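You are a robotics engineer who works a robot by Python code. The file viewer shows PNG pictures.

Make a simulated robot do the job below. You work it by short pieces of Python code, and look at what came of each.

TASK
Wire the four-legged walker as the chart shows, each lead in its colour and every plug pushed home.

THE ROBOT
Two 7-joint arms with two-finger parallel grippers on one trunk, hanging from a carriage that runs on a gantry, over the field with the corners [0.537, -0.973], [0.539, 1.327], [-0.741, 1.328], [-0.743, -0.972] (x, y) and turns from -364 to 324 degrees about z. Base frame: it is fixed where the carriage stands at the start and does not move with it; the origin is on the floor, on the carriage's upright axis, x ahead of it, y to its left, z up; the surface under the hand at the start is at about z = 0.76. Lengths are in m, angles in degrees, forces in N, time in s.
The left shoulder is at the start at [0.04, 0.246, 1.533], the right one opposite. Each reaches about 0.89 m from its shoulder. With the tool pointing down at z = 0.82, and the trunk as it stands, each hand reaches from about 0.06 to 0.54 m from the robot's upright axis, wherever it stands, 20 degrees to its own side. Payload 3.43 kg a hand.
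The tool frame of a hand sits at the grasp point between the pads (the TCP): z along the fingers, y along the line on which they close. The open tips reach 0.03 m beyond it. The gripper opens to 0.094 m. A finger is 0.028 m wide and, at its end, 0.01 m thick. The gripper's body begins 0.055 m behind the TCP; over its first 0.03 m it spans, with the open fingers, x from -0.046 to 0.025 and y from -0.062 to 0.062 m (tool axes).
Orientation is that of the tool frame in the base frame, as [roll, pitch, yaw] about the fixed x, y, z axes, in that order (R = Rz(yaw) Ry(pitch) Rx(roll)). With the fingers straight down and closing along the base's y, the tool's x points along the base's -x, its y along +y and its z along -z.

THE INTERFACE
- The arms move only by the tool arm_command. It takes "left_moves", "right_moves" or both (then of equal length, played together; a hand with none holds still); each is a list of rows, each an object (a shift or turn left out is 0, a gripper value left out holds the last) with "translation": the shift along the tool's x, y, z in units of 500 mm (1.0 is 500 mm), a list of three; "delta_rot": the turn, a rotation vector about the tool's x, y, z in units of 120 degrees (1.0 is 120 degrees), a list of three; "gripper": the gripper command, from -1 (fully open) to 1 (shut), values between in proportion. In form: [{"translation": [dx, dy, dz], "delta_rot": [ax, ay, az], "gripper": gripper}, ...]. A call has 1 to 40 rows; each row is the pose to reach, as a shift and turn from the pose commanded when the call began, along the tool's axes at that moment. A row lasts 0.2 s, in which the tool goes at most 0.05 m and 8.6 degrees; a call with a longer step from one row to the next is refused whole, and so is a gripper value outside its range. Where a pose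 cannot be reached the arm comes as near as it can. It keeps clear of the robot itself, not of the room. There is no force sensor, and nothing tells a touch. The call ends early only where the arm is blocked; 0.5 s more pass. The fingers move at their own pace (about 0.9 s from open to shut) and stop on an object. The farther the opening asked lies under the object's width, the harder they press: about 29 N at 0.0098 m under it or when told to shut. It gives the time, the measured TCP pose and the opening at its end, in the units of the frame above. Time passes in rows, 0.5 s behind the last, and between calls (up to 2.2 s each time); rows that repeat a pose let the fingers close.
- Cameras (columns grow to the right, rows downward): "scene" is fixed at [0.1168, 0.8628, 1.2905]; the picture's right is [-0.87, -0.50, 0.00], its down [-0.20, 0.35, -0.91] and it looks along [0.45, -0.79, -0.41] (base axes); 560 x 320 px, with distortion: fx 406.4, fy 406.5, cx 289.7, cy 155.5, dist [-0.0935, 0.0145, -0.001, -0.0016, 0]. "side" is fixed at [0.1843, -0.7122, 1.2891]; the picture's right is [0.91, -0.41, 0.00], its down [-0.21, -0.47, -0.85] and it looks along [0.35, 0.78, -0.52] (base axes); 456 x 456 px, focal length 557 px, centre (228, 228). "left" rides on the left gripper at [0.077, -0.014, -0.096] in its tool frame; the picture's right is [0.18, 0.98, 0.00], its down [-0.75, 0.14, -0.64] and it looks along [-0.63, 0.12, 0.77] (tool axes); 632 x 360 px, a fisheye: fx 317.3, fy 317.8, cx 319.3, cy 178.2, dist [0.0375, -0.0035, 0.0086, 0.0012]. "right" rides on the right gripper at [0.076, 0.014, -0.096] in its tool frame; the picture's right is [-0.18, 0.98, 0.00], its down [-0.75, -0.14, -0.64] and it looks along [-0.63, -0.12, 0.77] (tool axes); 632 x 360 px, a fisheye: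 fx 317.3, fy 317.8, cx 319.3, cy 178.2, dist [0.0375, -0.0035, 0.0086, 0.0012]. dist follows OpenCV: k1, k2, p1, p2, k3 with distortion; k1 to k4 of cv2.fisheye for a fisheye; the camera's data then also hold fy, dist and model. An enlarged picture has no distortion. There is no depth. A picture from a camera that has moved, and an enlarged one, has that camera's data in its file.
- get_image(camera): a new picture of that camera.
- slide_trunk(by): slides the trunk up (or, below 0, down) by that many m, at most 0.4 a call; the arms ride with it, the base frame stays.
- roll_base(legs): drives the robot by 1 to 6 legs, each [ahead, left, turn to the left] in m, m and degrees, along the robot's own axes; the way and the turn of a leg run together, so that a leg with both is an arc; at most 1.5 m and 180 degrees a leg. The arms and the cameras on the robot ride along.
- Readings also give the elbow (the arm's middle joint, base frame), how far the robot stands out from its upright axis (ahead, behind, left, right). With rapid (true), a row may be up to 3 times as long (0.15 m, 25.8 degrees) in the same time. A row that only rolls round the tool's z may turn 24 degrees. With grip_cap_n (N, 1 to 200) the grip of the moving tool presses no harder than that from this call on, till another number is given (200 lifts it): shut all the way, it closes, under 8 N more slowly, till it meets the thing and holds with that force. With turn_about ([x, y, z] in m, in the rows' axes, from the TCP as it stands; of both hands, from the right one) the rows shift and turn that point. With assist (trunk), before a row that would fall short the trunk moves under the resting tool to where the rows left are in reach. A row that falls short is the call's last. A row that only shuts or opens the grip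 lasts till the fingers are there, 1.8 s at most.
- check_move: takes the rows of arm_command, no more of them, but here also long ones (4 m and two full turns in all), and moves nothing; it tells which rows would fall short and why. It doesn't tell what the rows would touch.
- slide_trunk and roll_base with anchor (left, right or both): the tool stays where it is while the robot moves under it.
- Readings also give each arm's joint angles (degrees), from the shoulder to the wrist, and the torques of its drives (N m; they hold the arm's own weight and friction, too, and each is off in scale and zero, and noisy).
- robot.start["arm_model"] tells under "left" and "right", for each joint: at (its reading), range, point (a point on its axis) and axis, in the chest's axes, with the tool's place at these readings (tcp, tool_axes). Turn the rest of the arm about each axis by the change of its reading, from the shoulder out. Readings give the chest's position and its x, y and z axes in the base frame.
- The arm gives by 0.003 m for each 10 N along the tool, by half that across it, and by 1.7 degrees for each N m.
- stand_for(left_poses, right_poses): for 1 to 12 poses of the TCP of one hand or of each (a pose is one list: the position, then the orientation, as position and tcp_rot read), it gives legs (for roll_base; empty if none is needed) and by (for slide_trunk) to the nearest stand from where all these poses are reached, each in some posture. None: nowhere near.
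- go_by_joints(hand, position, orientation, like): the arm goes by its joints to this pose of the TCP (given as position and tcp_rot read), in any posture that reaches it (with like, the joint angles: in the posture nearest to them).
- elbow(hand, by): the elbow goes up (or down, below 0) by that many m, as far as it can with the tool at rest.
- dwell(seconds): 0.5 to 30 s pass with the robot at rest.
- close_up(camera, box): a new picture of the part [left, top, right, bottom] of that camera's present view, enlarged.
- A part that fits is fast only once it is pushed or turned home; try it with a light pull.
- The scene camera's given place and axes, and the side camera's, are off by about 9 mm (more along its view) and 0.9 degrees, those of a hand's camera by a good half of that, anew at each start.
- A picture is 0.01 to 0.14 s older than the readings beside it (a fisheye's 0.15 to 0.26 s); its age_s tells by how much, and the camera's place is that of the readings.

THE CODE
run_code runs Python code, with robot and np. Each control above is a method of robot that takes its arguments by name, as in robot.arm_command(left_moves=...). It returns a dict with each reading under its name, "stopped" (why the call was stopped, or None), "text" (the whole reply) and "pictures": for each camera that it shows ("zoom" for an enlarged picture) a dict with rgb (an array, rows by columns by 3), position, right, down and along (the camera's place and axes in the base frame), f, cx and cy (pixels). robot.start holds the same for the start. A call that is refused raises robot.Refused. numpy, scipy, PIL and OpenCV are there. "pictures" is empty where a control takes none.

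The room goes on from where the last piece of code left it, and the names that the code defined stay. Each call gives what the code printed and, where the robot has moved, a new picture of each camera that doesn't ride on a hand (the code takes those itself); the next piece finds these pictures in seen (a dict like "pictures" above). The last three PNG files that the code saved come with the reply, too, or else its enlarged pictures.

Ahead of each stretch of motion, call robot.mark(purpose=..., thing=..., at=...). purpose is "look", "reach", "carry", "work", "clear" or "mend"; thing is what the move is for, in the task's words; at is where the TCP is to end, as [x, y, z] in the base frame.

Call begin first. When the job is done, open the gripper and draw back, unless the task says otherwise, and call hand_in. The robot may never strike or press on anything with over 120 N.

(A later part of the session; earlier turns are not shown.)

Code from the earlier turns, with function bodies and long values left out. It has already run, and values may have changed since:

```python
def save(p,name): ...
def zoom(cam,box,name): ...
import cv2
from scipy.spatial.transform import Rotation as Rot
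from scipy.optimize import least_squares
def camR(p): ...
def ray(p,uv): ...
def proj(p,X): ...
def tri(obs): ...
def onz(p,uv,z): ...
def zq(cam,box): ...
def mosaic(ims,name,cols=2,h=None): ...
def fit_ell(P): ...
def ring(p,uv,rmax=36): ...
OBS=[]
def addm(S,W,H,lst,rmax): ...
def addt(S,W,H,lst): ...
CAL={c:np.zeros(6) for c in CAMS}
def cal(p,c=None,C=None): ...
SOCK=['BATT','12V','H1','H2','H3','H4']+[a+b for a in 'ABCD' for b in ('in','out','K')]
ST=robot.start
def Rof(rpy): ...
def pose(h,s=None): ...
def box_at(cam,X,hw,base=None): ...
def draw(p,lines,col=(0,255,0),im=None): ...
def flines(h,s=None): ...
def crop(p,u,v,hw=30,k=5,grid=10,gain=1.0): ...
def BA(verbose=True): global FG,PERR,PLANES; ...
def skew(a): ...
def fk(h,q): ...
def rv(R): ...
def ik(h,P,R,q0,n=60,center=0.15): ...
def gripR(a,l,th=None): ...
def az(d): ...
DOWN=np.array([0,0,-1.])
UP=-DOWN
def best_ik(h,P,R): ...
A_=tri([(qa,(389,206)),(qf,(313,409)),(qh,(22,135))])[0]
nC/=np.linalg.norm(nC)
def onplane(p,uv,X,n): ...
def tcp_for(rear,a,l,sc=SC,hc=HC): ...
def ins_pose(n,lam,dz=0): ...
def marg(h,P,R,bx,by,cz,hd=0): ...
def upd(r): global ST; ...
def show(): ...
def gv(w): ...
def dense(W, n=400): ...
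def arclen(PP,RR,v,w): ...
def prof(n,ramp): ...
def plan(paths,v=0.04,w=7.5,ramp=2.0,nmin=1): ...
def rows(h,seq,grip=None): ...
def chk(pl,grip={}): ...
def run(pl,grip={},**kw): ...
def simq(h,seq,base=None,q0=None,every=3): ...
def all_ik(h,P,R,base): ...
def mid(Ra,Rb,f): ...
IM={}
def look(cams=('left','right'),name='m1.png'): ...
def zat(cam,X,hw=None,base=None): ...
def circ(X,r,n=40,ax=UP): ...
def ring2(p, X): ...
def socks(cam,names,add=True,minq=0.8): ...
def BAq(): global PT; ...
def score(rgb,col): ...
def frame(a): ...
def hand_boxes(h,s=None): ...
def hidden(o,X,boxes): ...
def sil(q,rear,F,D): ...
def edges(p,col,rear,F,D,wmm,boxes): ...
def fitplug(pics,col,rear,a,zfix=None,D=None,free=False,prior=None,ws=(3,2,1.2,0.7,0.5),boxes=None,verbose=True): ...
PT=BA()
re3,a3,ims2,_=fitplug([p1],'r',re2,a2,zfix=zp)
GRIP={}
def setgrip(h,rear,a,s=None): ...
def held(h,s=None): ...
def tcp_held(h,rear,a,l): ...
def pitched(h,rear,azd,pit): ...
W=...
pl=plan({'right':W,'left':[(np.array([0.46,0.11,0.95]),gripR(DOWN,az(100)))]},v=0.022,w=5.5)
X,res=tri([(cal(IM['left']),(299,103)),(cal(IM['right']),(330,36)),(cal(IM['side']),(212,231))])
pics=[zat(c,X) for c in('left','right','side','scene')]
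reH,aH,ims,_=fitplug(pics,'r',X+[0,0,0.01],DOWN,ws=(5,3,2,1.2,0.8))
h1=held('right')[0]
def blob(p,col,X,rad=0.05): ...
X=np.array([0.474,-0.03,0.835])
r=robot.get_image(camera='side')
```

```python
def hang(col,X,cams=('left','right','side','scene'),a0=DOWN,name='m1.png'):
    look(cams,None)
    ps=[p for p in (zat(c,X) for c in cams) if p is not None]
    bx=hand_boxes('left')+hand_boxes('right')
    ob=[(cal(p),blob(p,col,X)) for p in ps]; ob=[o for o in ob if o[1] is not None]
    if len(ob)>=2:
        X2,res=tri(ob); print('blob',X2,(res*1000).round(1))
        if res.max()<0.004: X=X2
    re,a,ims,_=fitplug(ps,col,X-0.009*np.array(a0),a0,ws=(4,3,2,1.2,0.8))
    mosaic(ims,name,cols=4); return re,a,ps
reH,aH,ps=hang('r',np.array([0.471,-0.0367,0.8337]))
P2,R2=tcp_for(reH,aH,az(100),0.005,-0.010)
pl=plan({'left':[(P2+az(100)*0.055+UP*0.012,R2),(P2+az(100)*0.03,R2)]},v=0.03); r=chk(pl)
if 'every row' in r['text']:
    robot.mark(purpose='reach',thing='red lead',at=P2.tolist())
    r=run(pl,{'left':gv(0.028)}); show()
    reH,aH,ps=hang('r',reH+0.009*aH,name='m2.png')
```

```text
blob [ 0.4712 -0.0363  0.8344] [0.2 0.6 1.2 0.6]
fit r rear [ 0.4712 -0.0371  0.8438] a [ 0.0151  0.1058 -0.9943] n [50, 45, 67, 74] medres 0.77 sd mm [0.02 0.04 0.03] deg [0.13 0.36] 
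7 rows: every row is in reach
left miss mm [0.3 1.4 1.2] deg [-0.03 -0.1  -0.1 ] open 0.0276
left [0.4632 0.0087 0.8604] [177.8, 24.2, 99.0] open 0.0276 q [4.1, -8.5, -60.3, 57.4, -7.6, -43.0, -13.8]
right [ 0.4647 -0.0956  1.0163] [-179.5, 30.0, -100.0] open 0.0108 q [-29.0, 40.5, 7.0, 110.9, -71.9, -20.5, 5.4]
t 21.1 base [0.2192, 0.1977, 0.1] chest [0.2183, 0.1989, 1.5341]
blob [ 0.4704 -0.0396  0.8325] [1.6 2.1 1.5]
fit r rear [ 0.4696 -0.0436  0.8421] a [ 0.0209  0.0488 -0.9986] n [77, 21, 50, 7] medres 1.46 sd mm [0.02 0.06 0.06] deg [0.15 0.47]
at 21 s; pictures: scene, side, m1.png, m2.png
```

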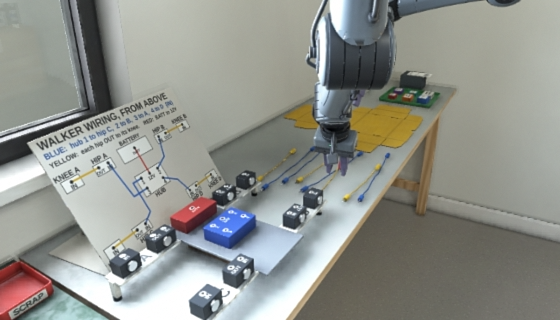

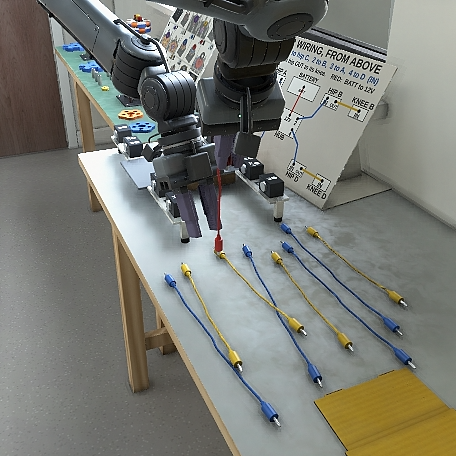

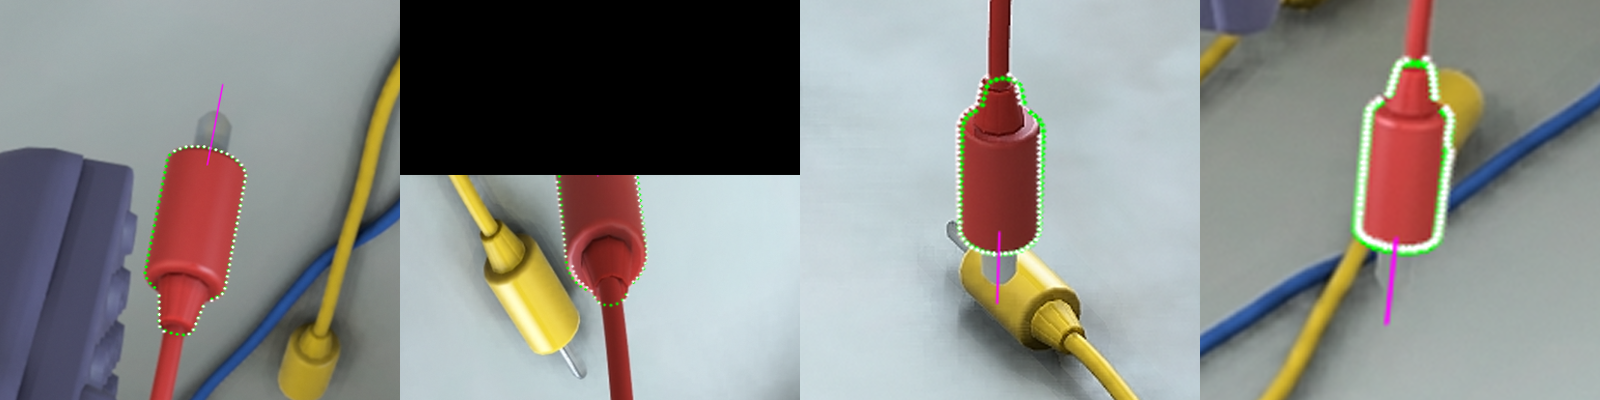

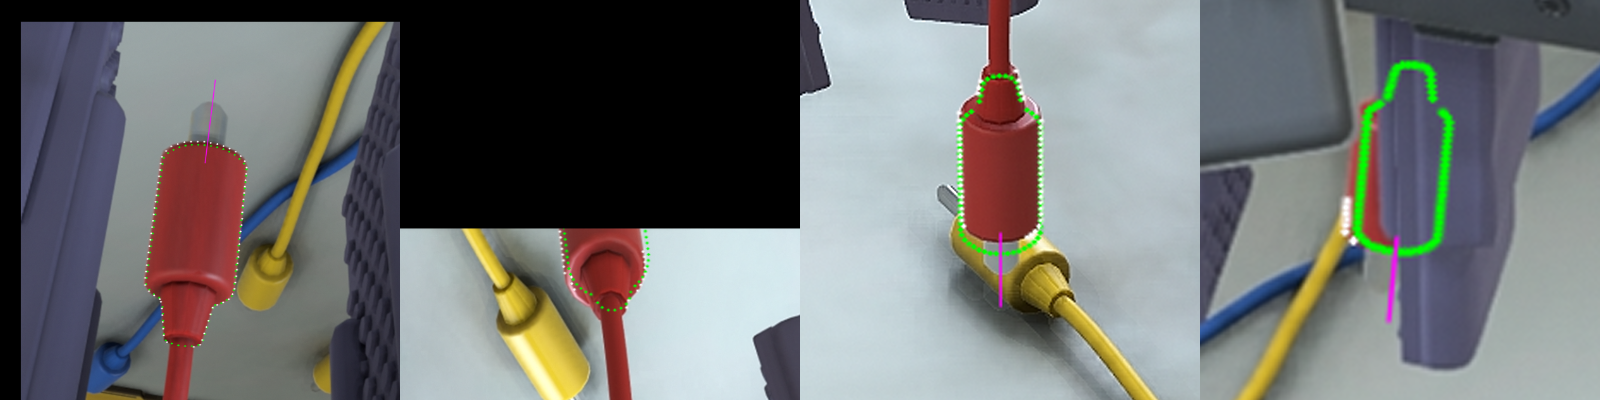

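```python
reH,aH,ps=hang('r',reH+0.009*aH,name='m1.png')
r=robot.dwell(seconds=2.2); upd(r); print(ST['t'])
reH,aH,ps=hang('r',reH+0.009*aH,name='m2.png')
re_,a_,_,_=fitplug(ps[:1],'r',reH,aH,ws=(1,0.5))
```

```text
blob [ 0.4697 -0.0417  0.8321] [0.6 0.6]
fit r rear [ 0.4696 -0.0438  0.8416] a [ 0.0202  0.0583 -0.9981] n [76, 48, 7] medres 1.19 sd mm [0.02 0.06 0.05] deg [0.17 0.6 ] 
23.3
blob [ 0.47   -0.0418  0.8321] [0.2 0.2]
fit r rear [ 0.47   -0.0427  0.8427] a [ 0.0198  0.0594 -0.998 ] n [77, 67, 12] medres 1.31 sd mm [0.02 0.07 0.06] deg [0.16 0.57] 
fit r rear [ 0.4694 -0.0404  0.8438] a [ 0.021   0.0334 -0.9992] n [75] medres 0.25 sd mm [0.07 0.27 0.15] deg [0.18 1.17]
at 23 s; pictures: scene, side, m1.png, m2.png
```

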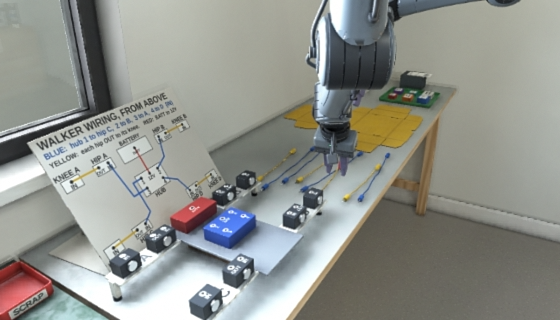

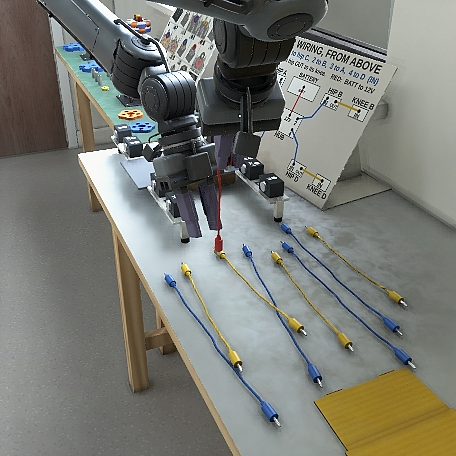

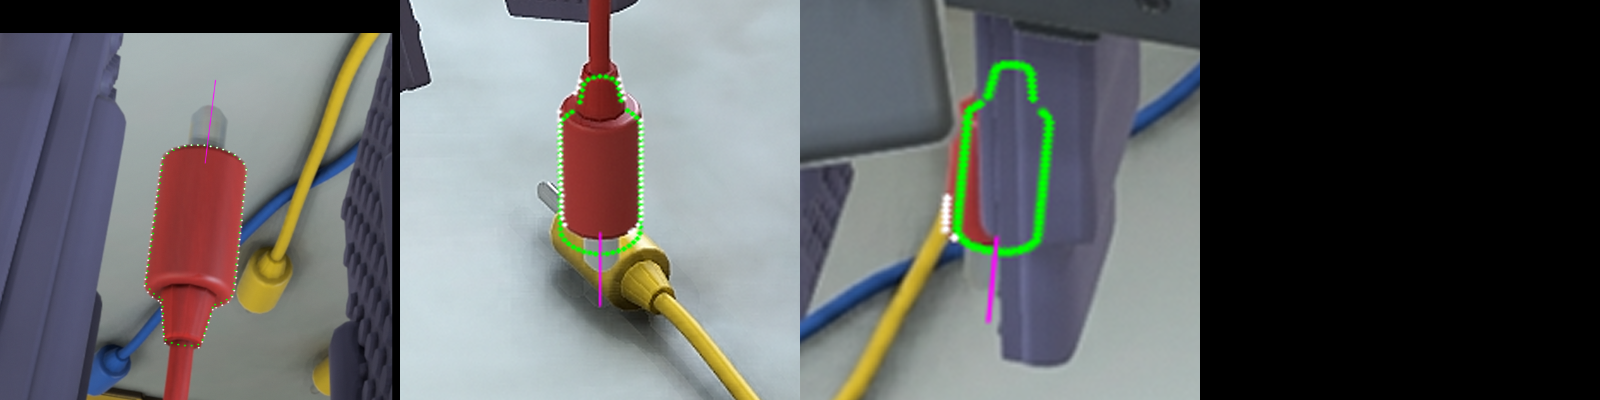

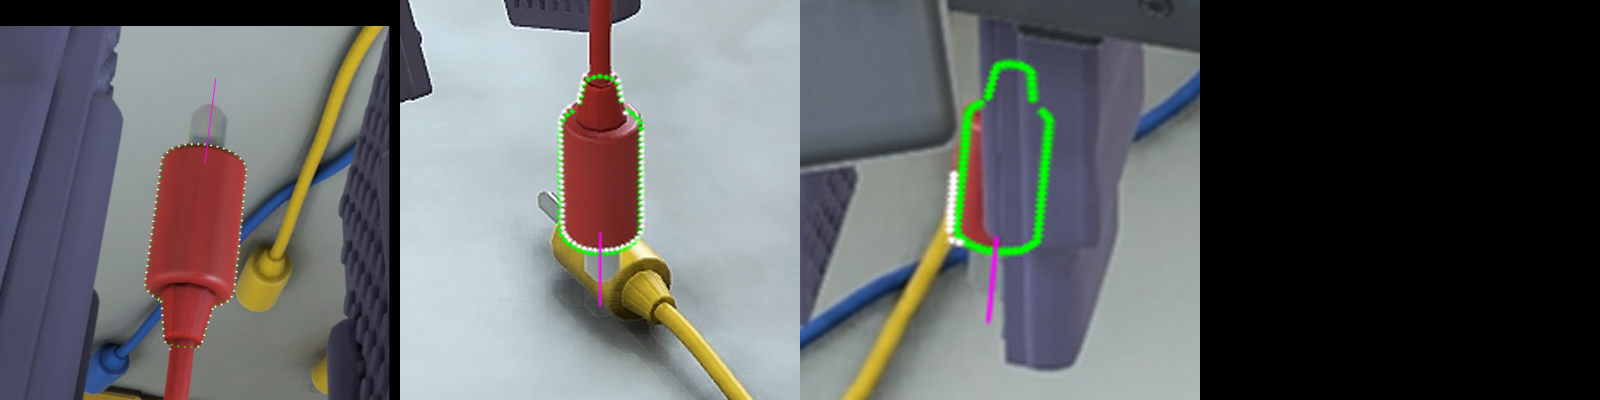

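```python
reH=np.array([0.4695,-0.0410,0.8435]); aH=np.array([0.02,0.045,-1]); aH/=np.linalg.norm(aH)
P2,R2=tcp_for(reH,aH,az(100),0.005,-0.010)
pl=plan({'left':[(P2,R2)]},v=0.012,ramp=1.5); n=len(pl['left']); pl['left']+=[pl['left'][-1]]
r=run(pl,{'left':[None]*n+[1.0]}); show()
look(['left','right','side','scene'],None)
ps=[p for p in (zat(c,reH+0.012*aH) for c in ('left','side','scene')) if p is not None]
re,a,ims,_=fitplug(ps,'r',reH,aH,ws=(3,2,1.2,0.8))
setgrip('left',re,a)
mosaic(ps,'m1.png',cols=3); mosaic(ims,'m2.png',cols=3)
```

```text
left miss mm [-1.6  2.9 -0. ] deg [ 0.46 -0.03  0.08] open 0.0276
left [ 0.4647 -0.0223  0.8579] [178.1, 27.2, 99.2] open 0.0276 q [31.7, -12.7, -107.7, 48.3, -18.2, -25.1, 48.6]
right [ 0.4647 -0.0957  1.0163] [-179.5, 30.0, -100.0] open 0.0108 q [-29.0, 40.5, 7.1, 111.1, -72.0, -20.4, 5.5]
t 25.7 base [0.2192, 0.1977, 0.1] chest [0.2183, 0.1989, 1.5332]
fit r rear [ 0.4686 -0.0475  0.8409] a [ 0.0182  0.0651 -0.9977] n [76, 38, 11] medres 0.77 sd mm [0.02 0.06 0.06] deg [0.18 0.67] 
left grip [-14.88  -1.03  26.79] tilt 30.7 -0.0
at 26 s; pictures: scene, side, m1.png, m2.png
```

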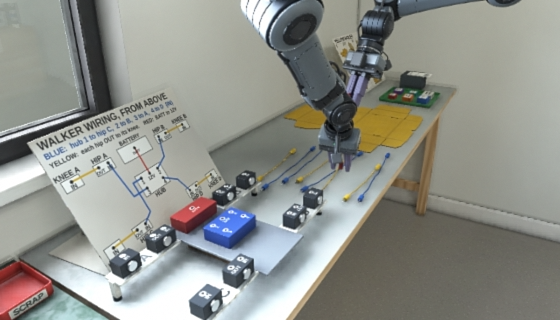

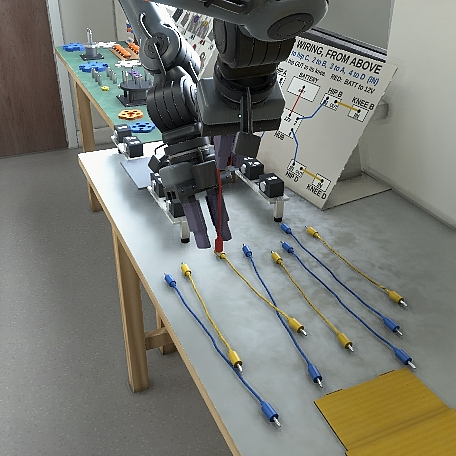

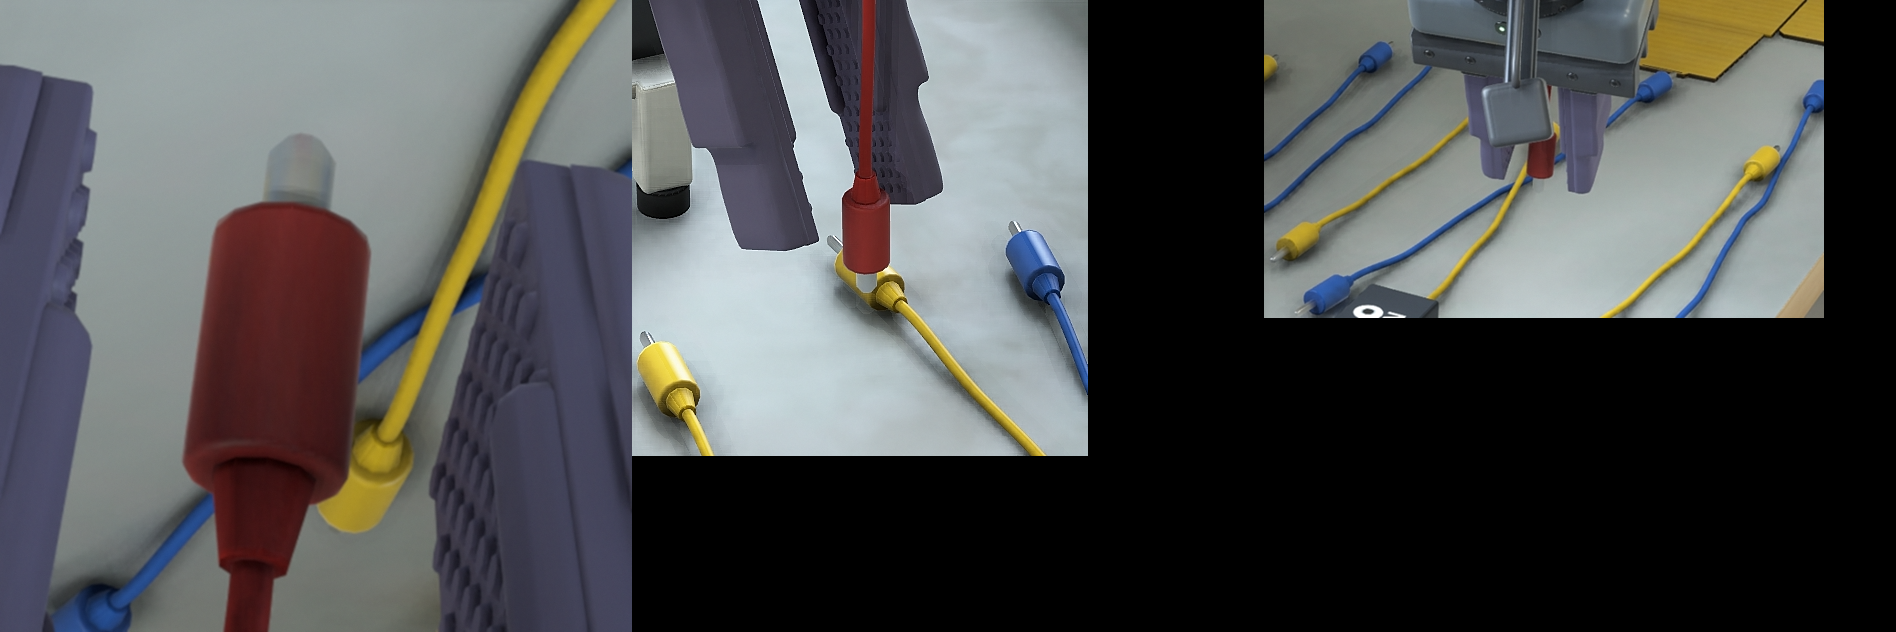

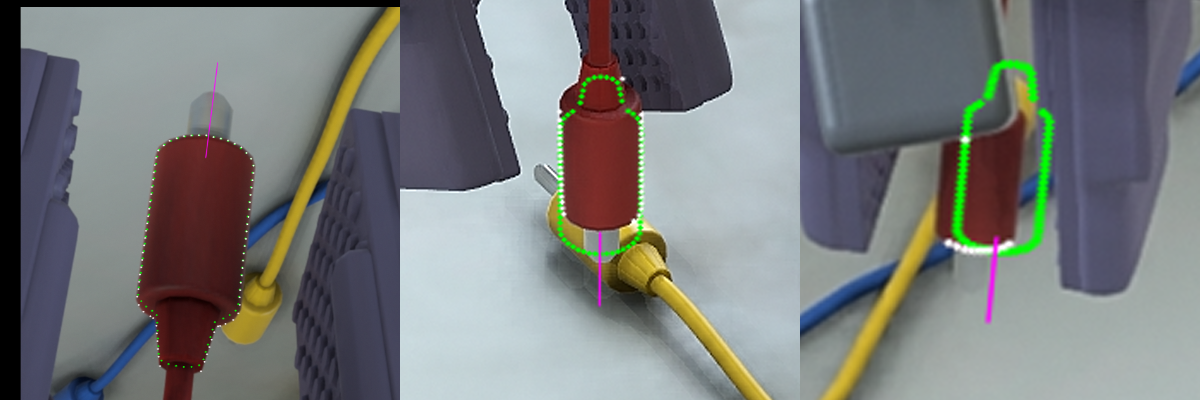

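```python
print(r['text'])
reH,aH,ps=hang('r',np.array([0.4695,-0.041,0.834]),cams=('left','side','scene'))
re_,a_,_,_=fitplug(ps[:1],'r',reH,aH,ws=(1,0.5))
print(ps[0]['position'],IM['left']['position'])
```

```text
t: 25.7
left_position: [0.4647, -0.0223, 0.8579]
left_tcp_rot: [178.1, 27.2, 99.2]
left_opening: 0.0276
left_joint angles: [31.7, -12.7, -107.7, 48.3, -18.2, -25.1, 48.6]
left_joint torques: [9.41, -11.48, 5.2, 4.99, 0.74, 0.31, -0.13]
left_elbow: [0.4224, 0.342, 1.2513]
left hand out of reach, approached as far as the arm can: row 5 (row 5: the arm would meet the robot's body; short by 0.003 m and 0.0 degrees)
right_position: [0.4647, -0.0957, 1.0163]
right_tcp_rot: [-179.5, 30.0, -100.0]
right_opening: 0.0108
right_joint angles: [-29.0, 40.5, 7.1, 111.1, -72.0, -20.4, 5.5]
right_joint torques: [2.48, 9.0, 5.63, 6.69, 0.19, 0.52, 0.05]
right_elbow: [0.1628, -0.2714, 1.2973]
left joints allow a turn about the tool's z of: [30.0, 0.0]
trunk travel left (down, up): [-0.766, 0.015]
robot x, y, heading: [0.2192, 0.1977, 0.1]
stands out: [0.301, 0.122, 0.315, 0.544]
chest position: [0.2183, 0.1989, 1.5332]
chest axes: [[1.0, 0.0011, -0.0001], [-0.0011, 1.0, 0.0], [0.0001, 0.0, 1.0]]
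blob [ 0.4697 -0.0422  0.8313] [2.  1.2 1.7]
fit r rear [ 0.4686 -0.0474  0.8409] a [ 0.0186  0.0628 -0.9979] n [76, 39, 11] medres 0.92 sd mm [0.02 0.06 0.06] deg [0.19 0.65] 
fit r rear [ 0.4681 -0.0455  0.8425] a [ 0.004   0.1032 -0.9947] n [76] medres 0.36 sd mm [0.08 0.3  0.19] deg [0.23 1.38] 
[0.4285 0.0862 0.9089] [0.4285 0.0862 0.9089]
at 26 s; pictures: m1.png
```

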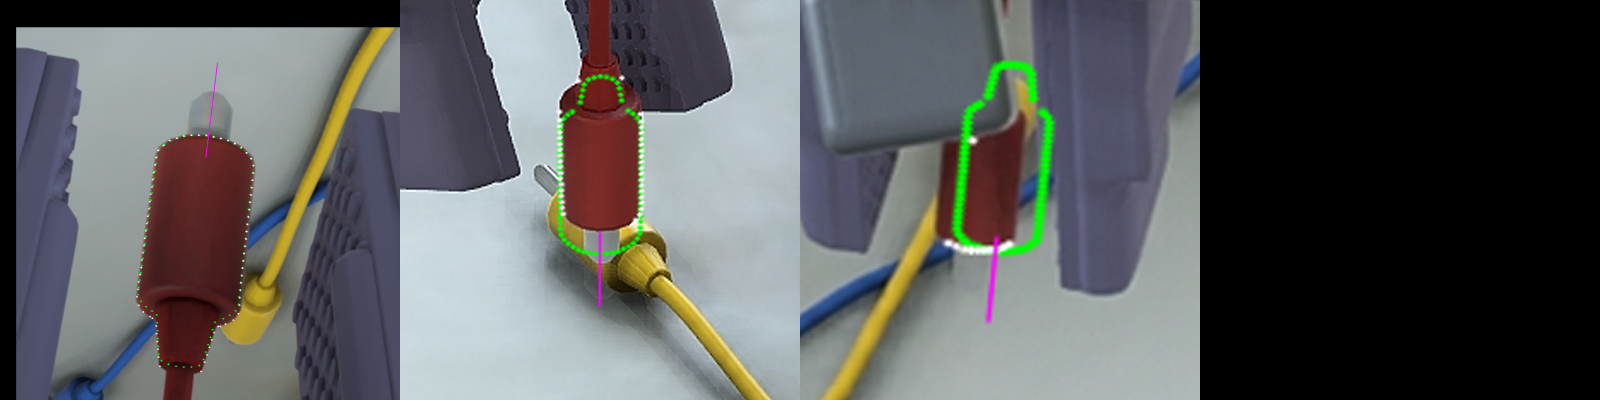

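```python
r=robot.dwell(seconds=0.5); upd(r); show()
reH,aH,ps=hang('r',np.array([0.4695,-0.041,0.834]),cams=('left','side','scene'))
setgrip('left',reH,aH)
re_,a_,_,_=fitplug(ps[:1],'r',reH,aH,ws=(1,0.5)); setgrip('left',re_,a_)
re_,a_,_,_=fitplug(ps[1:],'r',reH,aH,ws=(2,1,0.7)); setgrip('left',re_,a_)
mosaic([draw(p,flines('left')) for p in ps[1:]],'m2.png')
```

```text
left [ 0.4649 -0.0222  0.858 ] [178.1, 27.2, 99.2] open 0.0276 q [31.7, -12.7, -107.6, 48.4, -18.2, -25.2, 48.6]
right [ 0.4648 -0.0957  1.0164] [-179.5, 30.0, -100.0] open 0.0108 q [-29.0, 40.5, 7.1, 111.1, -72.0, -20.4, 5.5]
t 26.2 base [0.2192, 0.1977, 0.1] chest [0.2183, 0.1989, 1.5332]
blob [ 0.47   -0.0424  0.8318] [1.9 0.9 2. ]
fit r rear [ 0.4694 -0.0457  0.8413] a [ 0.0181  0.0639 -0.9978] n [76, 53, 28] medres 0.86 sd mm [0.02 0.05 0.05] deg [0.16 0.56] 
left grip [-13.6   -0.21  25.76] tilt 30.6 -0.0
fit r rear [ 0.4691 -0.0446  0.8424] a [ 0.0007  0.113  -0.9936] n [76] medres 0.42 sd mm [0.08 0.29 0.19] deg [0.23 1.37] 
left grip [-13.1   -0.28  24.25] tilt 33.6 -0.5
fit r rear [ 0.4705 -0.0429  0.8422] a [ 0.0219  0.0188 -0.9996] n [71, 38] medres 0.44 sd mm [0.04 0.08 0.07] deg [0.44 0.77] 
left grip [-11.73   1.38  23.89] tilt 28.1 -0.3
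at 26 s; pictures: scene, side, m1.png, m2.png
```

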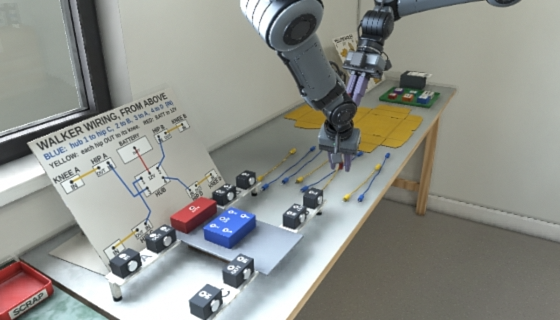

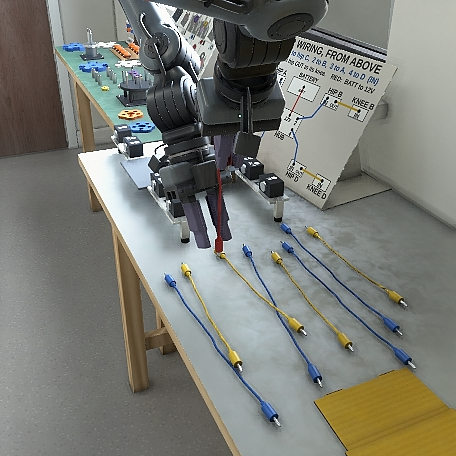

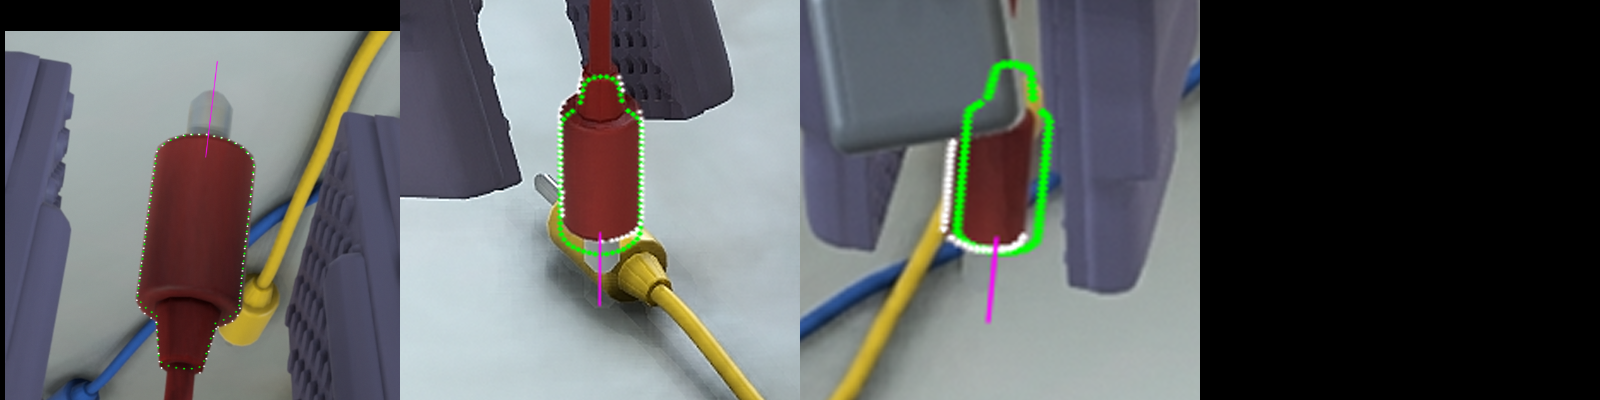

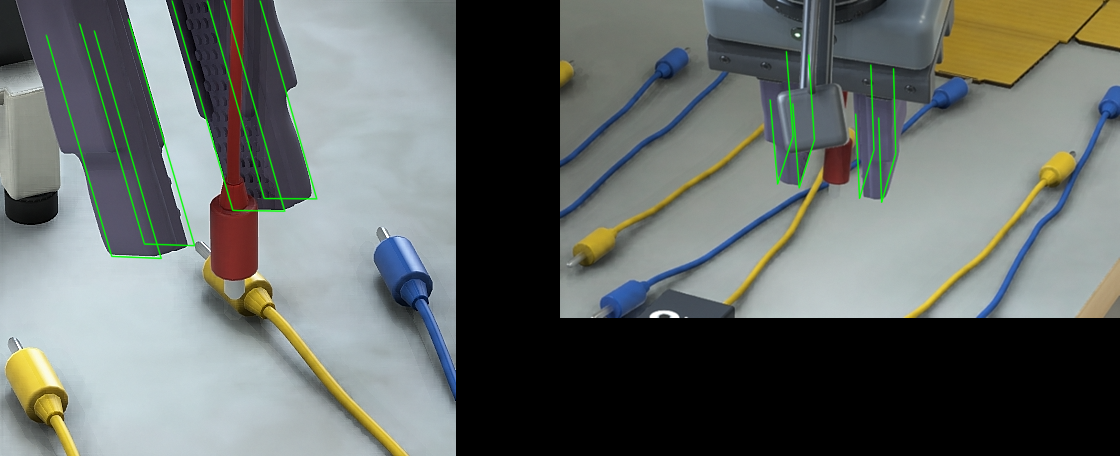

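```python
P,R=pose('right'); L=pose('left')
pl={'right':[(P+np.array([-0.0005,0.006,0])*f,R) for f in (0.25,0.5,0.75,1,1,1)],'left':[L]*6}
r=chk(pl,{'left':[None]*5+[1.0]})
robot.mark(purpose='reach',thing='red lead',at=L[0].tolist())
r=run(pl,{'left':[None]*5+[1.0]}); show()
look(['left','right','side','scene'],None)
P,R=pose('left'); re=P+R@[-0.007,0,0.02]; a=R@[0.5,0,0.866]
ps=[p for p in (zat(c,re+0.012*a) for c in ('left','side','scene')) if p is not None]
re,a,ims,_=fitplug(ps,'r',re,a,ws=(4,3,2,1.2,0.8))
setgrip('left',re,a)
mosaic(ps,'m1.png',cols=3); mosaic(ims,'m2.png',cols=3)
```

```text
6 rows: every row is in reach
right miss mm [ 2.1 -0.1 -1.4] deg [0. 0. 0.] open 0.0108
left miss mm [0.  0.2 0. ] deg [0. 0. 0.] open 0.0106
left [ 0.4649 -0.022   0.858 ] [178.1, 27.2, 99.2] open 0.0106 q [31.7, -12.7, -107.7, 48.4, -18.2, -25.2, 48.6]
right [ 0.4664 -0.0898  1.015 ] [-179.5, 30.0, -100.0] open 0.0108 q [-29.2, 43.5, 3.8, 111.9, -68.3, -19.4, 7.1]
t 28.0 base [0.2192, 0.1977, 0.1] chest [0.2183, 0.1989, 1.5332]
fit r rear [ 0.4691 -0.0391  0.8405] a [-0.0648 -0.2296 -0.9711] n [14, 49, 17] medres 0.58 sd mm [0.05 0.08 0.07] deg [0.5  0.99] 
left grip [-7.62  0.59 23.57] tilt 14.7 -7.6
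at 28 s; pictures: scene, side, m1.png, m2.png
```

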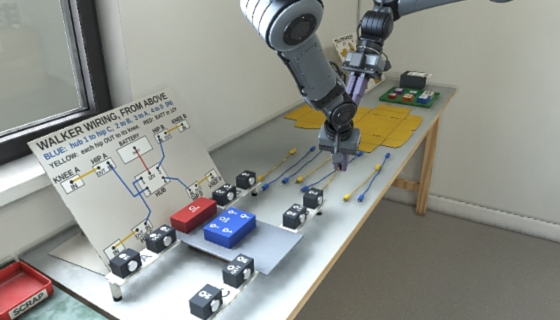

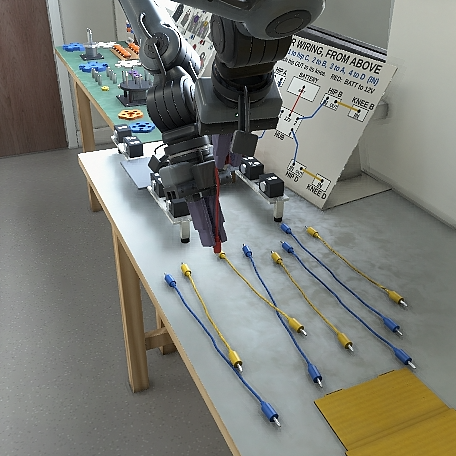

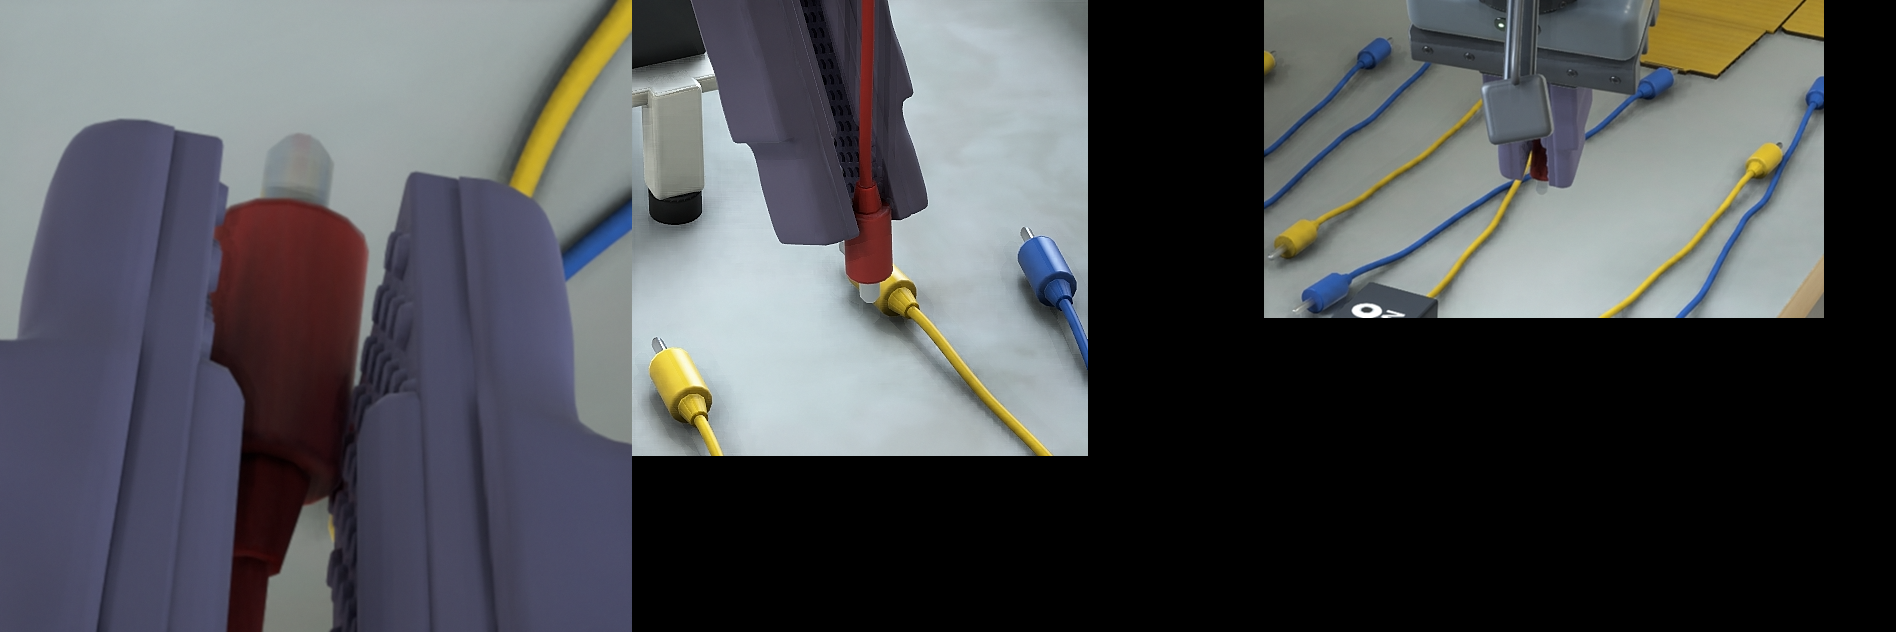

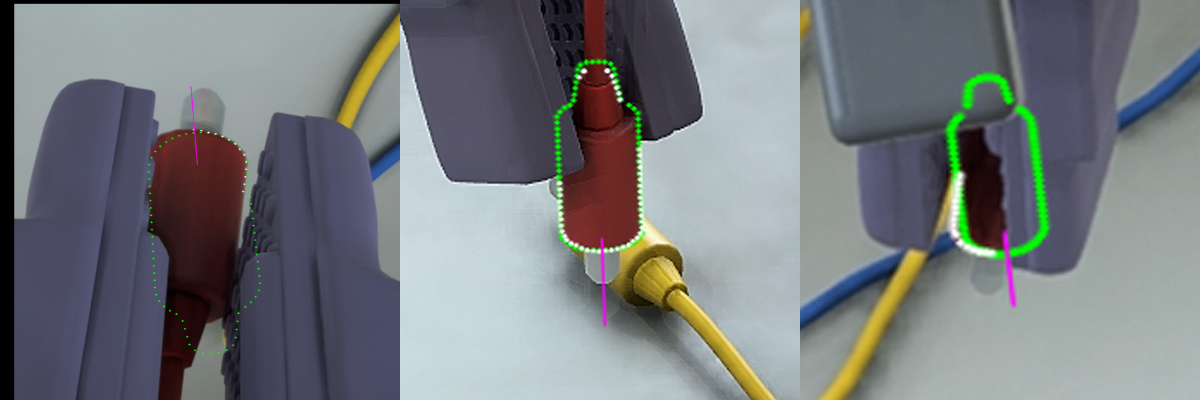

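```python
def hand_boxes(h,s=None):
    s=s or ST; P,R=pose(h,s); g=s[h+'_opening']/2; B=[]
    for sg in(1,-1):
        for (x0,x1,y0,y1,z0,z1) in((-.0141,.0141,g+0.0006,g+0.0105,-0.055,0.0299),(.009,.0158,g-0.0022,g+0.013,-0.055,0.004),(-.0158,-.009,g-0.0022,g+0.013,-0.055,0.004),(0.008,.0145,g-0.0008,g+0.003,-0.055,0.0302)):
            B.append((P,R,np.array([x0,min(sg*y0,sg*y1),z0]),np.array([x1,max(sg*y0,sg*y1),z1])))
    B.append((P,R,np.array([-0.026,-0.062,-0.11]),np.array([0.026,0.062,-0.055])))
    return B
def inplane(h,s=None,tilt=None,st=3):
    P,R=pose(h,s)
    def pr(re,a):
        r=[R[:,1]@(re+0.005*a-P)/0.0004,R[:,1]@a/0.01]
        if tilt is not None: r.append((np.degrees(np.arctan2(R[:,0]@a,R[:,2]@a))-tilt)/st*3)
        return r
    return pr
re=P+R@[-0.008,0,0.023]; a=R@[0.5,0,0.866]
re,a,ims,_=fitplug(ps,'r',re,a,ws=(3,2,1.2,0.8),prior=inplane('left',tilt=29)); setgrip('left',re,a)
mosaic(ims,'m2.png',cols=3)
def boxpts(lo,hi,n=4): return np.array(np.meshgrid(*[np.linspace(l,h_,n) for l,h_ in zip(lo,hi)])).reshape(3,-1).T
def handpts(h,op=0.012):
    sg=-1 if h=='left' else 1
    return dict(f=boxpts([-.014,-op/2-.011,-.055],[.014,op/2+.011,.0296],5),b=boxpts([-.046,-.062,-.085],[.025,.062,-.055]),w=boxpts([-.045,-.045,-.23],[.045,.045,-.085]),c=boxpts([.06,sg*.014-.02,-.125],[.10,sg*.014+.02,-.08],3))
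PLUGGED=[]
def envclear(X):
    d=X[:,2]-0.7607
    def bx(lo,hi): 
        v=np.maximum(np.maximum(np.array(lo)-X,X-np.array(hi)),0); return np.linalg.norm(v,axis=1)
    for lo,hi in(([.535,.277,.7],[.595,.367,.8356]),([.64,.277,.7],[.69,.367,.8356]),([.448,.105,.7],[.482,.25,.8356]),([.448,.393,.7],[.482,.54,.8356]),([.638,.105,.7],[.672,.25,.8356]),([.638,.393,.7],[.672,.54,.8356]),([.42,.25,.7],[.69,.39,.815])): d=np.minimum(d,bx(lo,hi))
    for n in PLUGGED: d=np.minimum(d,bx(PT[n]-[.006,.006,0],PT[n]+[.006,.006,.028]))
    dc=-(X-A_)@nC; dc=np.where((X[:,1]>0.07)&(X[:,1]<0.56)&(X[:,2]<1.04),dc,1)
    return np.minimum(np.minimum(d,dc),0.9-X[:,0])
from scipy.spatial import cKDTree
def audit(pl,off=np.zeros(3),both=True):
    n=len(next(iter(pl.values()))); S={h:pl.get(h,[pose(h)]*n) for h in('left','right')}; env={};hh=[];dd=[]
    for i in range(n):
        Q={}
        for h in S:
            P,R=S[h][i]; pts=handpts(h); Q[h]=np.vstack([P+v@R.T for v in pts.values()])
            for k,v in pts.items(): env.setdefault(h[0]+k,[]).append(envclear(P+off+v@R.T).min())
        hh.append(cKDTree(Q['left']).query(Q['right'])[0].min())
        if both: dd.append(np.linalg.norm(np.subtract(*[S[h][i][0]+S[h][i][1]@GRIP[h][0] for h in S])))
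    print('env mm',{k:int(min(v)*1000) for k,v in env.items()},'hands',int(min(hh)*1000),'span',(int(min(dd)*1000),int(max(dd)*1000)) if both else '')
roll=np.array([0.11,0.11,0])
WL=[tcp_held('left',[0.468,-0.01,0.91],DOWN,az(105)),tcp_held('left',PT['12V']+[0,0,0.105]-roll,DOWN,az(125))]
WR=[tcp_held('right',[0.49,-0.06,1.0],DOWN,az(265)),tcp_held('right',PT['BATT']+[0,0,0.105]-roll,DOWN,az(275))]
pl=plan({'left':WL,'right':WR},v=0.03); audit(pl); simq('left',pl['left'],every=4); simq('right',pl['right'],every=4); r=chk(pl)
for h,n,lam in(('left','12V',125),('right','BATT',275)):
    for mg,q in all_ik(h,*tcp_held(h,PT[n]+[0,0,0.02],DOWN,az(lam)),[0.33,0.31,1.533,0]): print(h,round(mg),np.degrees(q).round(0))
```

```text
fit r rear [ 0.4679 -0.042   0.8412] a [ 0.0328  0.0076 -0.9994] n [14, 59, 23] medres 0.38 sd mm [0.04 0.06 0.05] deg [0.37 0.72] 
left grip [-10.26  -1.04  24.19] tilt 27.3 0.2
env mm {'lf': 70, 'lb': 100, 'lw': 94, 'lc': 54, 'rf': 103, 'rb': 154, 'rw': 173, 'rc': 153} hands 18 span (83, 155)
0 [ 28. -10. -98.  51. -18. -29.  39.] 13 0.0
4 [ 21.   8. -83.  83. -22. -48.  37.] 31 0.0
8 [ 16.  25. -81. 101. -15. -51.  39.] 43 0.0
12 [ 12.  38. -79. 109.  -9. -49.  38.] 35 0.0
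0 [-24.  57. -11. 112. -55. -13.  13.] 29 0.0
4 [ 19.  56. -57. 104. -52. -11.  18.] 32 0.0
8 [ 34.  42. -77.  97. -45. -16.  27.] 39 0.0
12 [ 39.  29. -86.  89. -41. -18.  31.] 43 0.0
13 rows: every row is in reach
left 44 [-14.  21. -47.  91.  -8. -39.   2.]
left 51 [ -1.  28. -66.  91.  -5. -38.  20.]
left 53 [ 16.  32. -89.  91.  -1. -37.  38.]
right 32 [  6.   9. -31.  66. -50. -38. -21.]
right 43 [ 25.  21. -71.  69. -41. -17.   9.]
right 45 [ 37.  22. -93.  70. -32.  -9.  24.]
at 28 s; pictures: scene, side, m2.png
```

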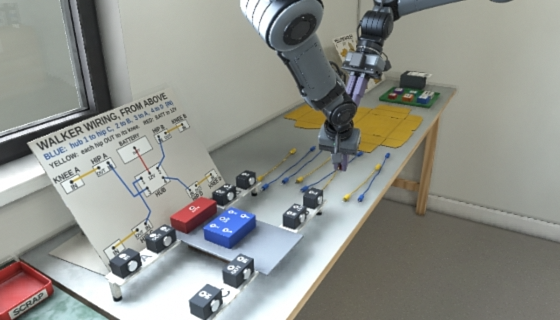

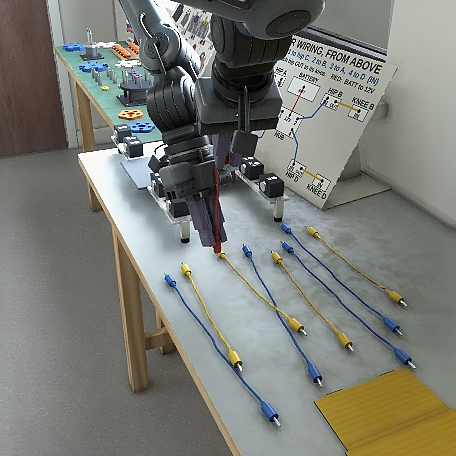

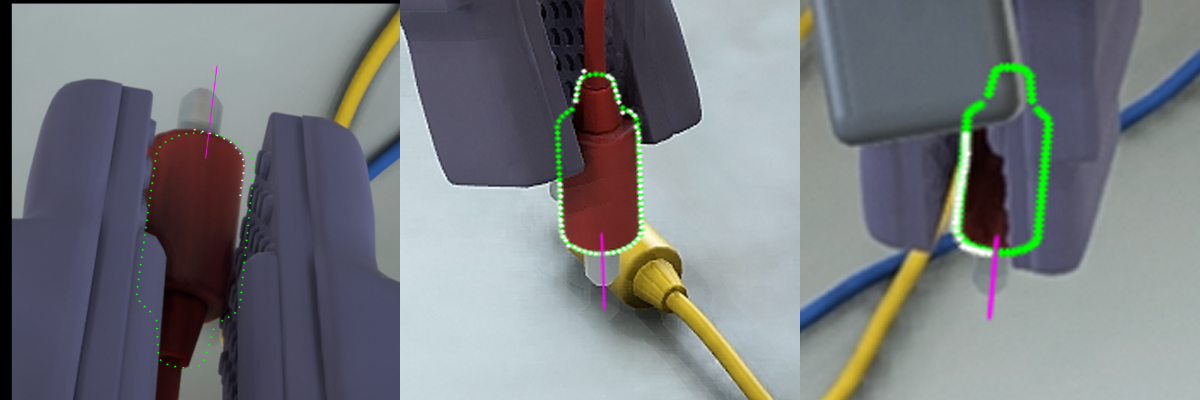

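```python
robot.mark(purpose='carry',thing='red lead',at=(WR[-1][0]+roll).tolist())
r=run(pl)
if 'out of reach' in r['text'] or r['stopped']: print(r['text'])
else:
    r=robot.roll_base(legs=[[0.11,0.11,0]]); upd(r); show(); look()
```

```text
left miss mm [ 0.7 -1.5 -0.1] deg [ 0.04 -0.04 -0.17] open 0.0106
right miss mm [-3.  -1.  -0.9] deg [ 0.07  0.29 -0.03] open 0.0108
left [0.568  0.3379 0.9568] [-179.8, 27.3, 124.9] open 0.0106 q [37.6, 36.0, -108.3, 108.9, -5.4, -47.2, 59.5]
right [0.6603 0.3005 0.9549] [-180.0, 30.2, -85.1] open 0.0108 q [10.8, 18.2, -41.0, 85.5, -61.1, -37.9, 6.4]
t 32.7 base [0.3238, 0.3091, 0.0] chest [0.3275, 0.3069, 1.5332]
at 33 s; pictures: scene, side, m1.png
```

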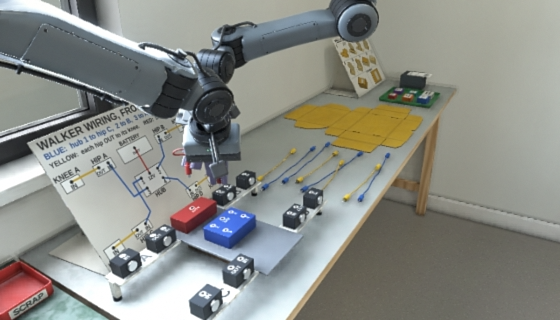

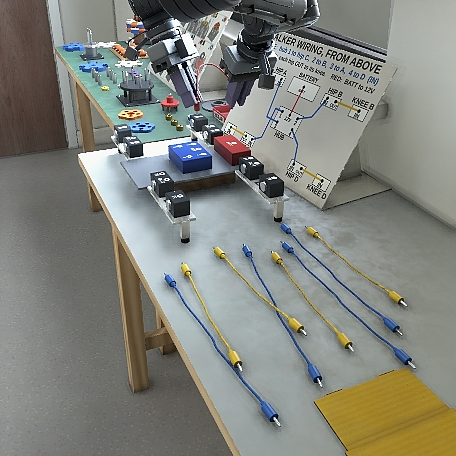

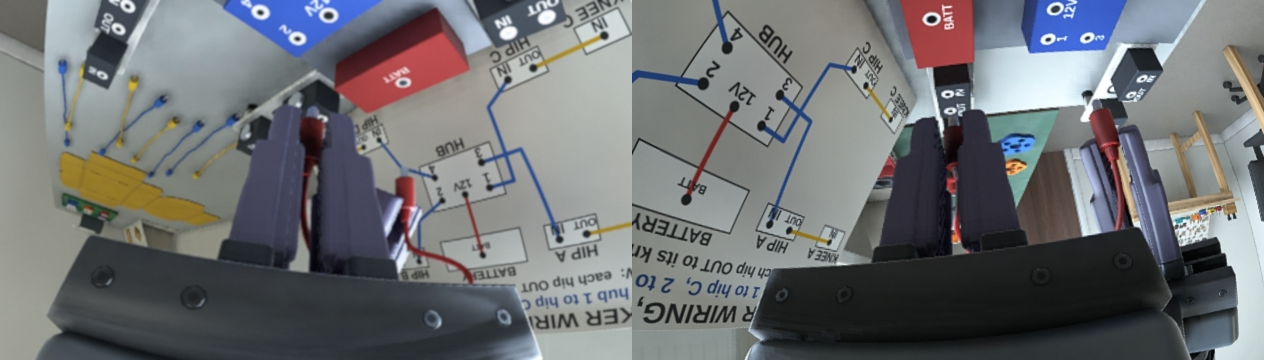

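```python
def edges(p,col,rear,F,D,wmm,boxes):
    q=cal(p); M,U,N,K=sil(q,rear,F,D); X=rear+M@F.T
    pxm=q['f']/((rear-q['position'])@q['along'])/1000; w=max(3,wmm*pxm)
    ok=~hidden(q['position'],X,boxes)
    if 'f32' not in p: p['f32']=cv2.GaussianBlur(np.asarray(p['rgb'],np.float32),(0,0),0.7)
    rgb=p['f32']; Hh,Ww=rgb.shape[:2]
    tt=np.arange(-w-4,w+4.01,0.5); res=[]; thr={'r':0.11,'y':0.15,'b':0.16}[col]
    for m,u,n,k,o in zip(M,U,N,K,ok):
        if not o: continue
        xy=u+np.outer(tt,n)
        if xy.min()<0 or xy[:,0].max()>Ww-1 or xy[:,1].max()>Hh-1: continue
        pr=cv2.remap(rgb,xy[None,:,0].astype(np.float32),xy[None,:,1].astype(np.float32),cv2.INTER_LINEAR)[0]
        sc=score(pr,col); ins=sc>thr
        c=[i for i in range(8,len(tt)-9) if ins[i] and not ins[i+1] and ins[i-6:i].all() and not ins[i+2:i+8].any()]
        if not c: continue
        i=min(c,key=lambda i:abs(tt[i]))
        # unnormalised chroma is linear in the mix of plug and background
        ch={'r':pr[:,0]-(pr[:,1]+pr[:,2])/2,'y':(pr[:,0]+pr[:,1])/2-pr[:,2],'b':pr[:,2]-pr[:,0]}[col]
        ci=ch[i-8:i-5].mean(); co=ch[i+5:i+8].mean()
        if ci-co<8: continue
        al=(ch[i-5:i+6]-co)/(ci-co); te=tt[i-5]-0.25+0.5*np.clip(al,0,1).sum()
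        res.append((m,u+n*te,n,pxm,k))
    return q,res
CORR={}
def cal(p,c=None,C=None):
    c=c or p['cam']; e=(C or CAL)[c]
    if C is None: e=e+CORR.get((c,p.get('st')),0)
    R=camR(p); q=dict(p)
    q['position']=np.array(p['position'])+R@e[3:]; R2=R@Rot.from_rotvec(e[:3]).as_matrix()
    q['right'],q['down'],q['along']=R2[:,0],R2[:,1],R2[:,2]; return q
def anchor(cam,near=None,nmax=7,add=True):
    key=(cam,ST['n']); CORR.pop(key,None); bx=hand_boxes('left')+hand_boxes('right'); q=cal(IM[cam]); ob=[]
    names=[n for n in SOCK if n not in PLUGGED and not hidden(q['position'],circ(PT[n],0.005,6),bx).any()]
    if near is not None: names.sort(key=lambda n:np.linalg.norm(PT[n]-near))
    for n in names:
        if len(ob)>=nmax: break
        p=zat(cam,PT[n])
        if p is None: continue
        Y,qual,top,dd=ring2(p,PT[n])
        if qual>=0.72 and np.linalg.norm(Y-PT[n])<0.007: ob.append((n,p,proj(cal(p),Y)))
    if not ob: print(cam,'no rings'); return []
    hand=cam in('left','right'); sr,stt=(np.radians(0.15),0.001) if hand else (np.radians(0.02),0.0004)
    def f(e): return np.concatenate([(proj(cal(p,C={cam:CAL[cam]+e}),PT[n])-uv)/0.6 for n,p,uv in ob]+[e[:3]/sr,e[3:]/stt])
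    s=least_squares(f,np.zeros(6),loss='soft_l1',x_scale=1e-3); CORR[key]=s.x
    print(cam,[o[0] for o in ob],'rot',np.degrees(s.x[:3]).round(2),'shift',(camR(q)@s.x[3:]*1000).round(2),'res px',(np.abs(s.fun[:-6]).max()*0.6).round(1))
    if add and hand: OBS.extend(ob)
    return ob
def truest():
    # readings corrected by the anchoring of each hand's camera
    s=dict(ST)
    for h in('left','right'):
        if (h,ST['n']) in CORR and IM[h]['st']==ST['n']:
            q1=cal(IM[h]); q0=cal(IM[h],C=CAL); D=camR(q1)@camR(q0).T; P,R=pose(h)
            s[h+'_position']=q1['position']+D@(P-q0['position']); s[h+'_tcp_rot']=Rot.from_matrix(D@R).as_euler('xyz',degrees=True)
    return s
def measure(col,hands,near,cams=('left','right','side','scene'),tilt=None,name='m1.png',keep=True):
    global TS,MP
    look(cams,None)
    for c in cams: anchor(c,near)
    TS=truest(); bx=hand_boxes('left',TS)+hand_boxes('right',TS); out={}; al=[]; MP={}
    for h in hands:
        re,a=held(h,TS); ps=[p for p in (zat(c,re+a*0.016) for c in cams) if p is not None]; MP[h]=ps
        t0_=np.degrees(np.arctan2(GRIP[h][1][0],GRIP[h][1][2]))
        re,a,ims,_=fitplug(ps,col,re,a,ws=(3,2,1.2,0.8,0.5),prior=inplane(h,TS,t0_,6),boxes=bx)
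        out[h]=(re,a); al+=ims+[np.zeros((4,4,3))]*(len(cams)-len(ims))
        if keep: setgrip(h,re,a,TS)
    if name: mosaic(al,name,cols=len(cams))
    return out
o=measure('r',('left','right'),PT['12V'])
mosaic([zat('side',np.array([0.62,0.32,0.97]),60),zat('scene',np.array([0.62,0.32,0.95]),80)],'m2.png')
```

```text
left ['12V', 'H2', 'H4', 'BATT', 'Bin', 'Ain', 'Din'] rot [ 0.03  0.02 -0.04] shift [ 0.83 -0.17  0.44] res px 0.3
right ['12V', 'H1', 'H3', 'BATT', 'Ain', 'Cin', 'Aout'] rot [0.16 0.17 0.12] shift [-0.8   1.19 -0.12] res px 0.3
side ['H2', 'H3', 'H4', 'Bin', 'Cin', 'Din', 'Bout'] rot [-0. -0. -0.] shift [-0.   -0.01  0.01] res px 0.1
scene ['12V', 'H1', 'H2', 'H3', 'H4', 'BATT', 'Bin'] rot [0. 0. 0.] shift [-0.01 -0.02  0.02] res px 0.2
fit r rear [0.5788 0.3205 0.9405] a [-0.0109  0.0337 -0.9994] n [26, 53, 49, 17] medres 0.61 sd mm [0.03 0.05 0.04] deg [0.22 0.46] 
left grip [-9.95 -1.63 23.93] tilt 29.2 0.8
fit r rear [0.6578 0.3233 0.9404] a [-0.0173  0.0039 -0.9998] n [58, 22, 0, 43] medres 0.78 sd mm [0.05 0.03 0.03] deg [0.42 0.35] 
right grip [-11.78  -0.72  23.04] tilt 29.8 0.8
at 33 s; pictures: m1.png, m2.png
```

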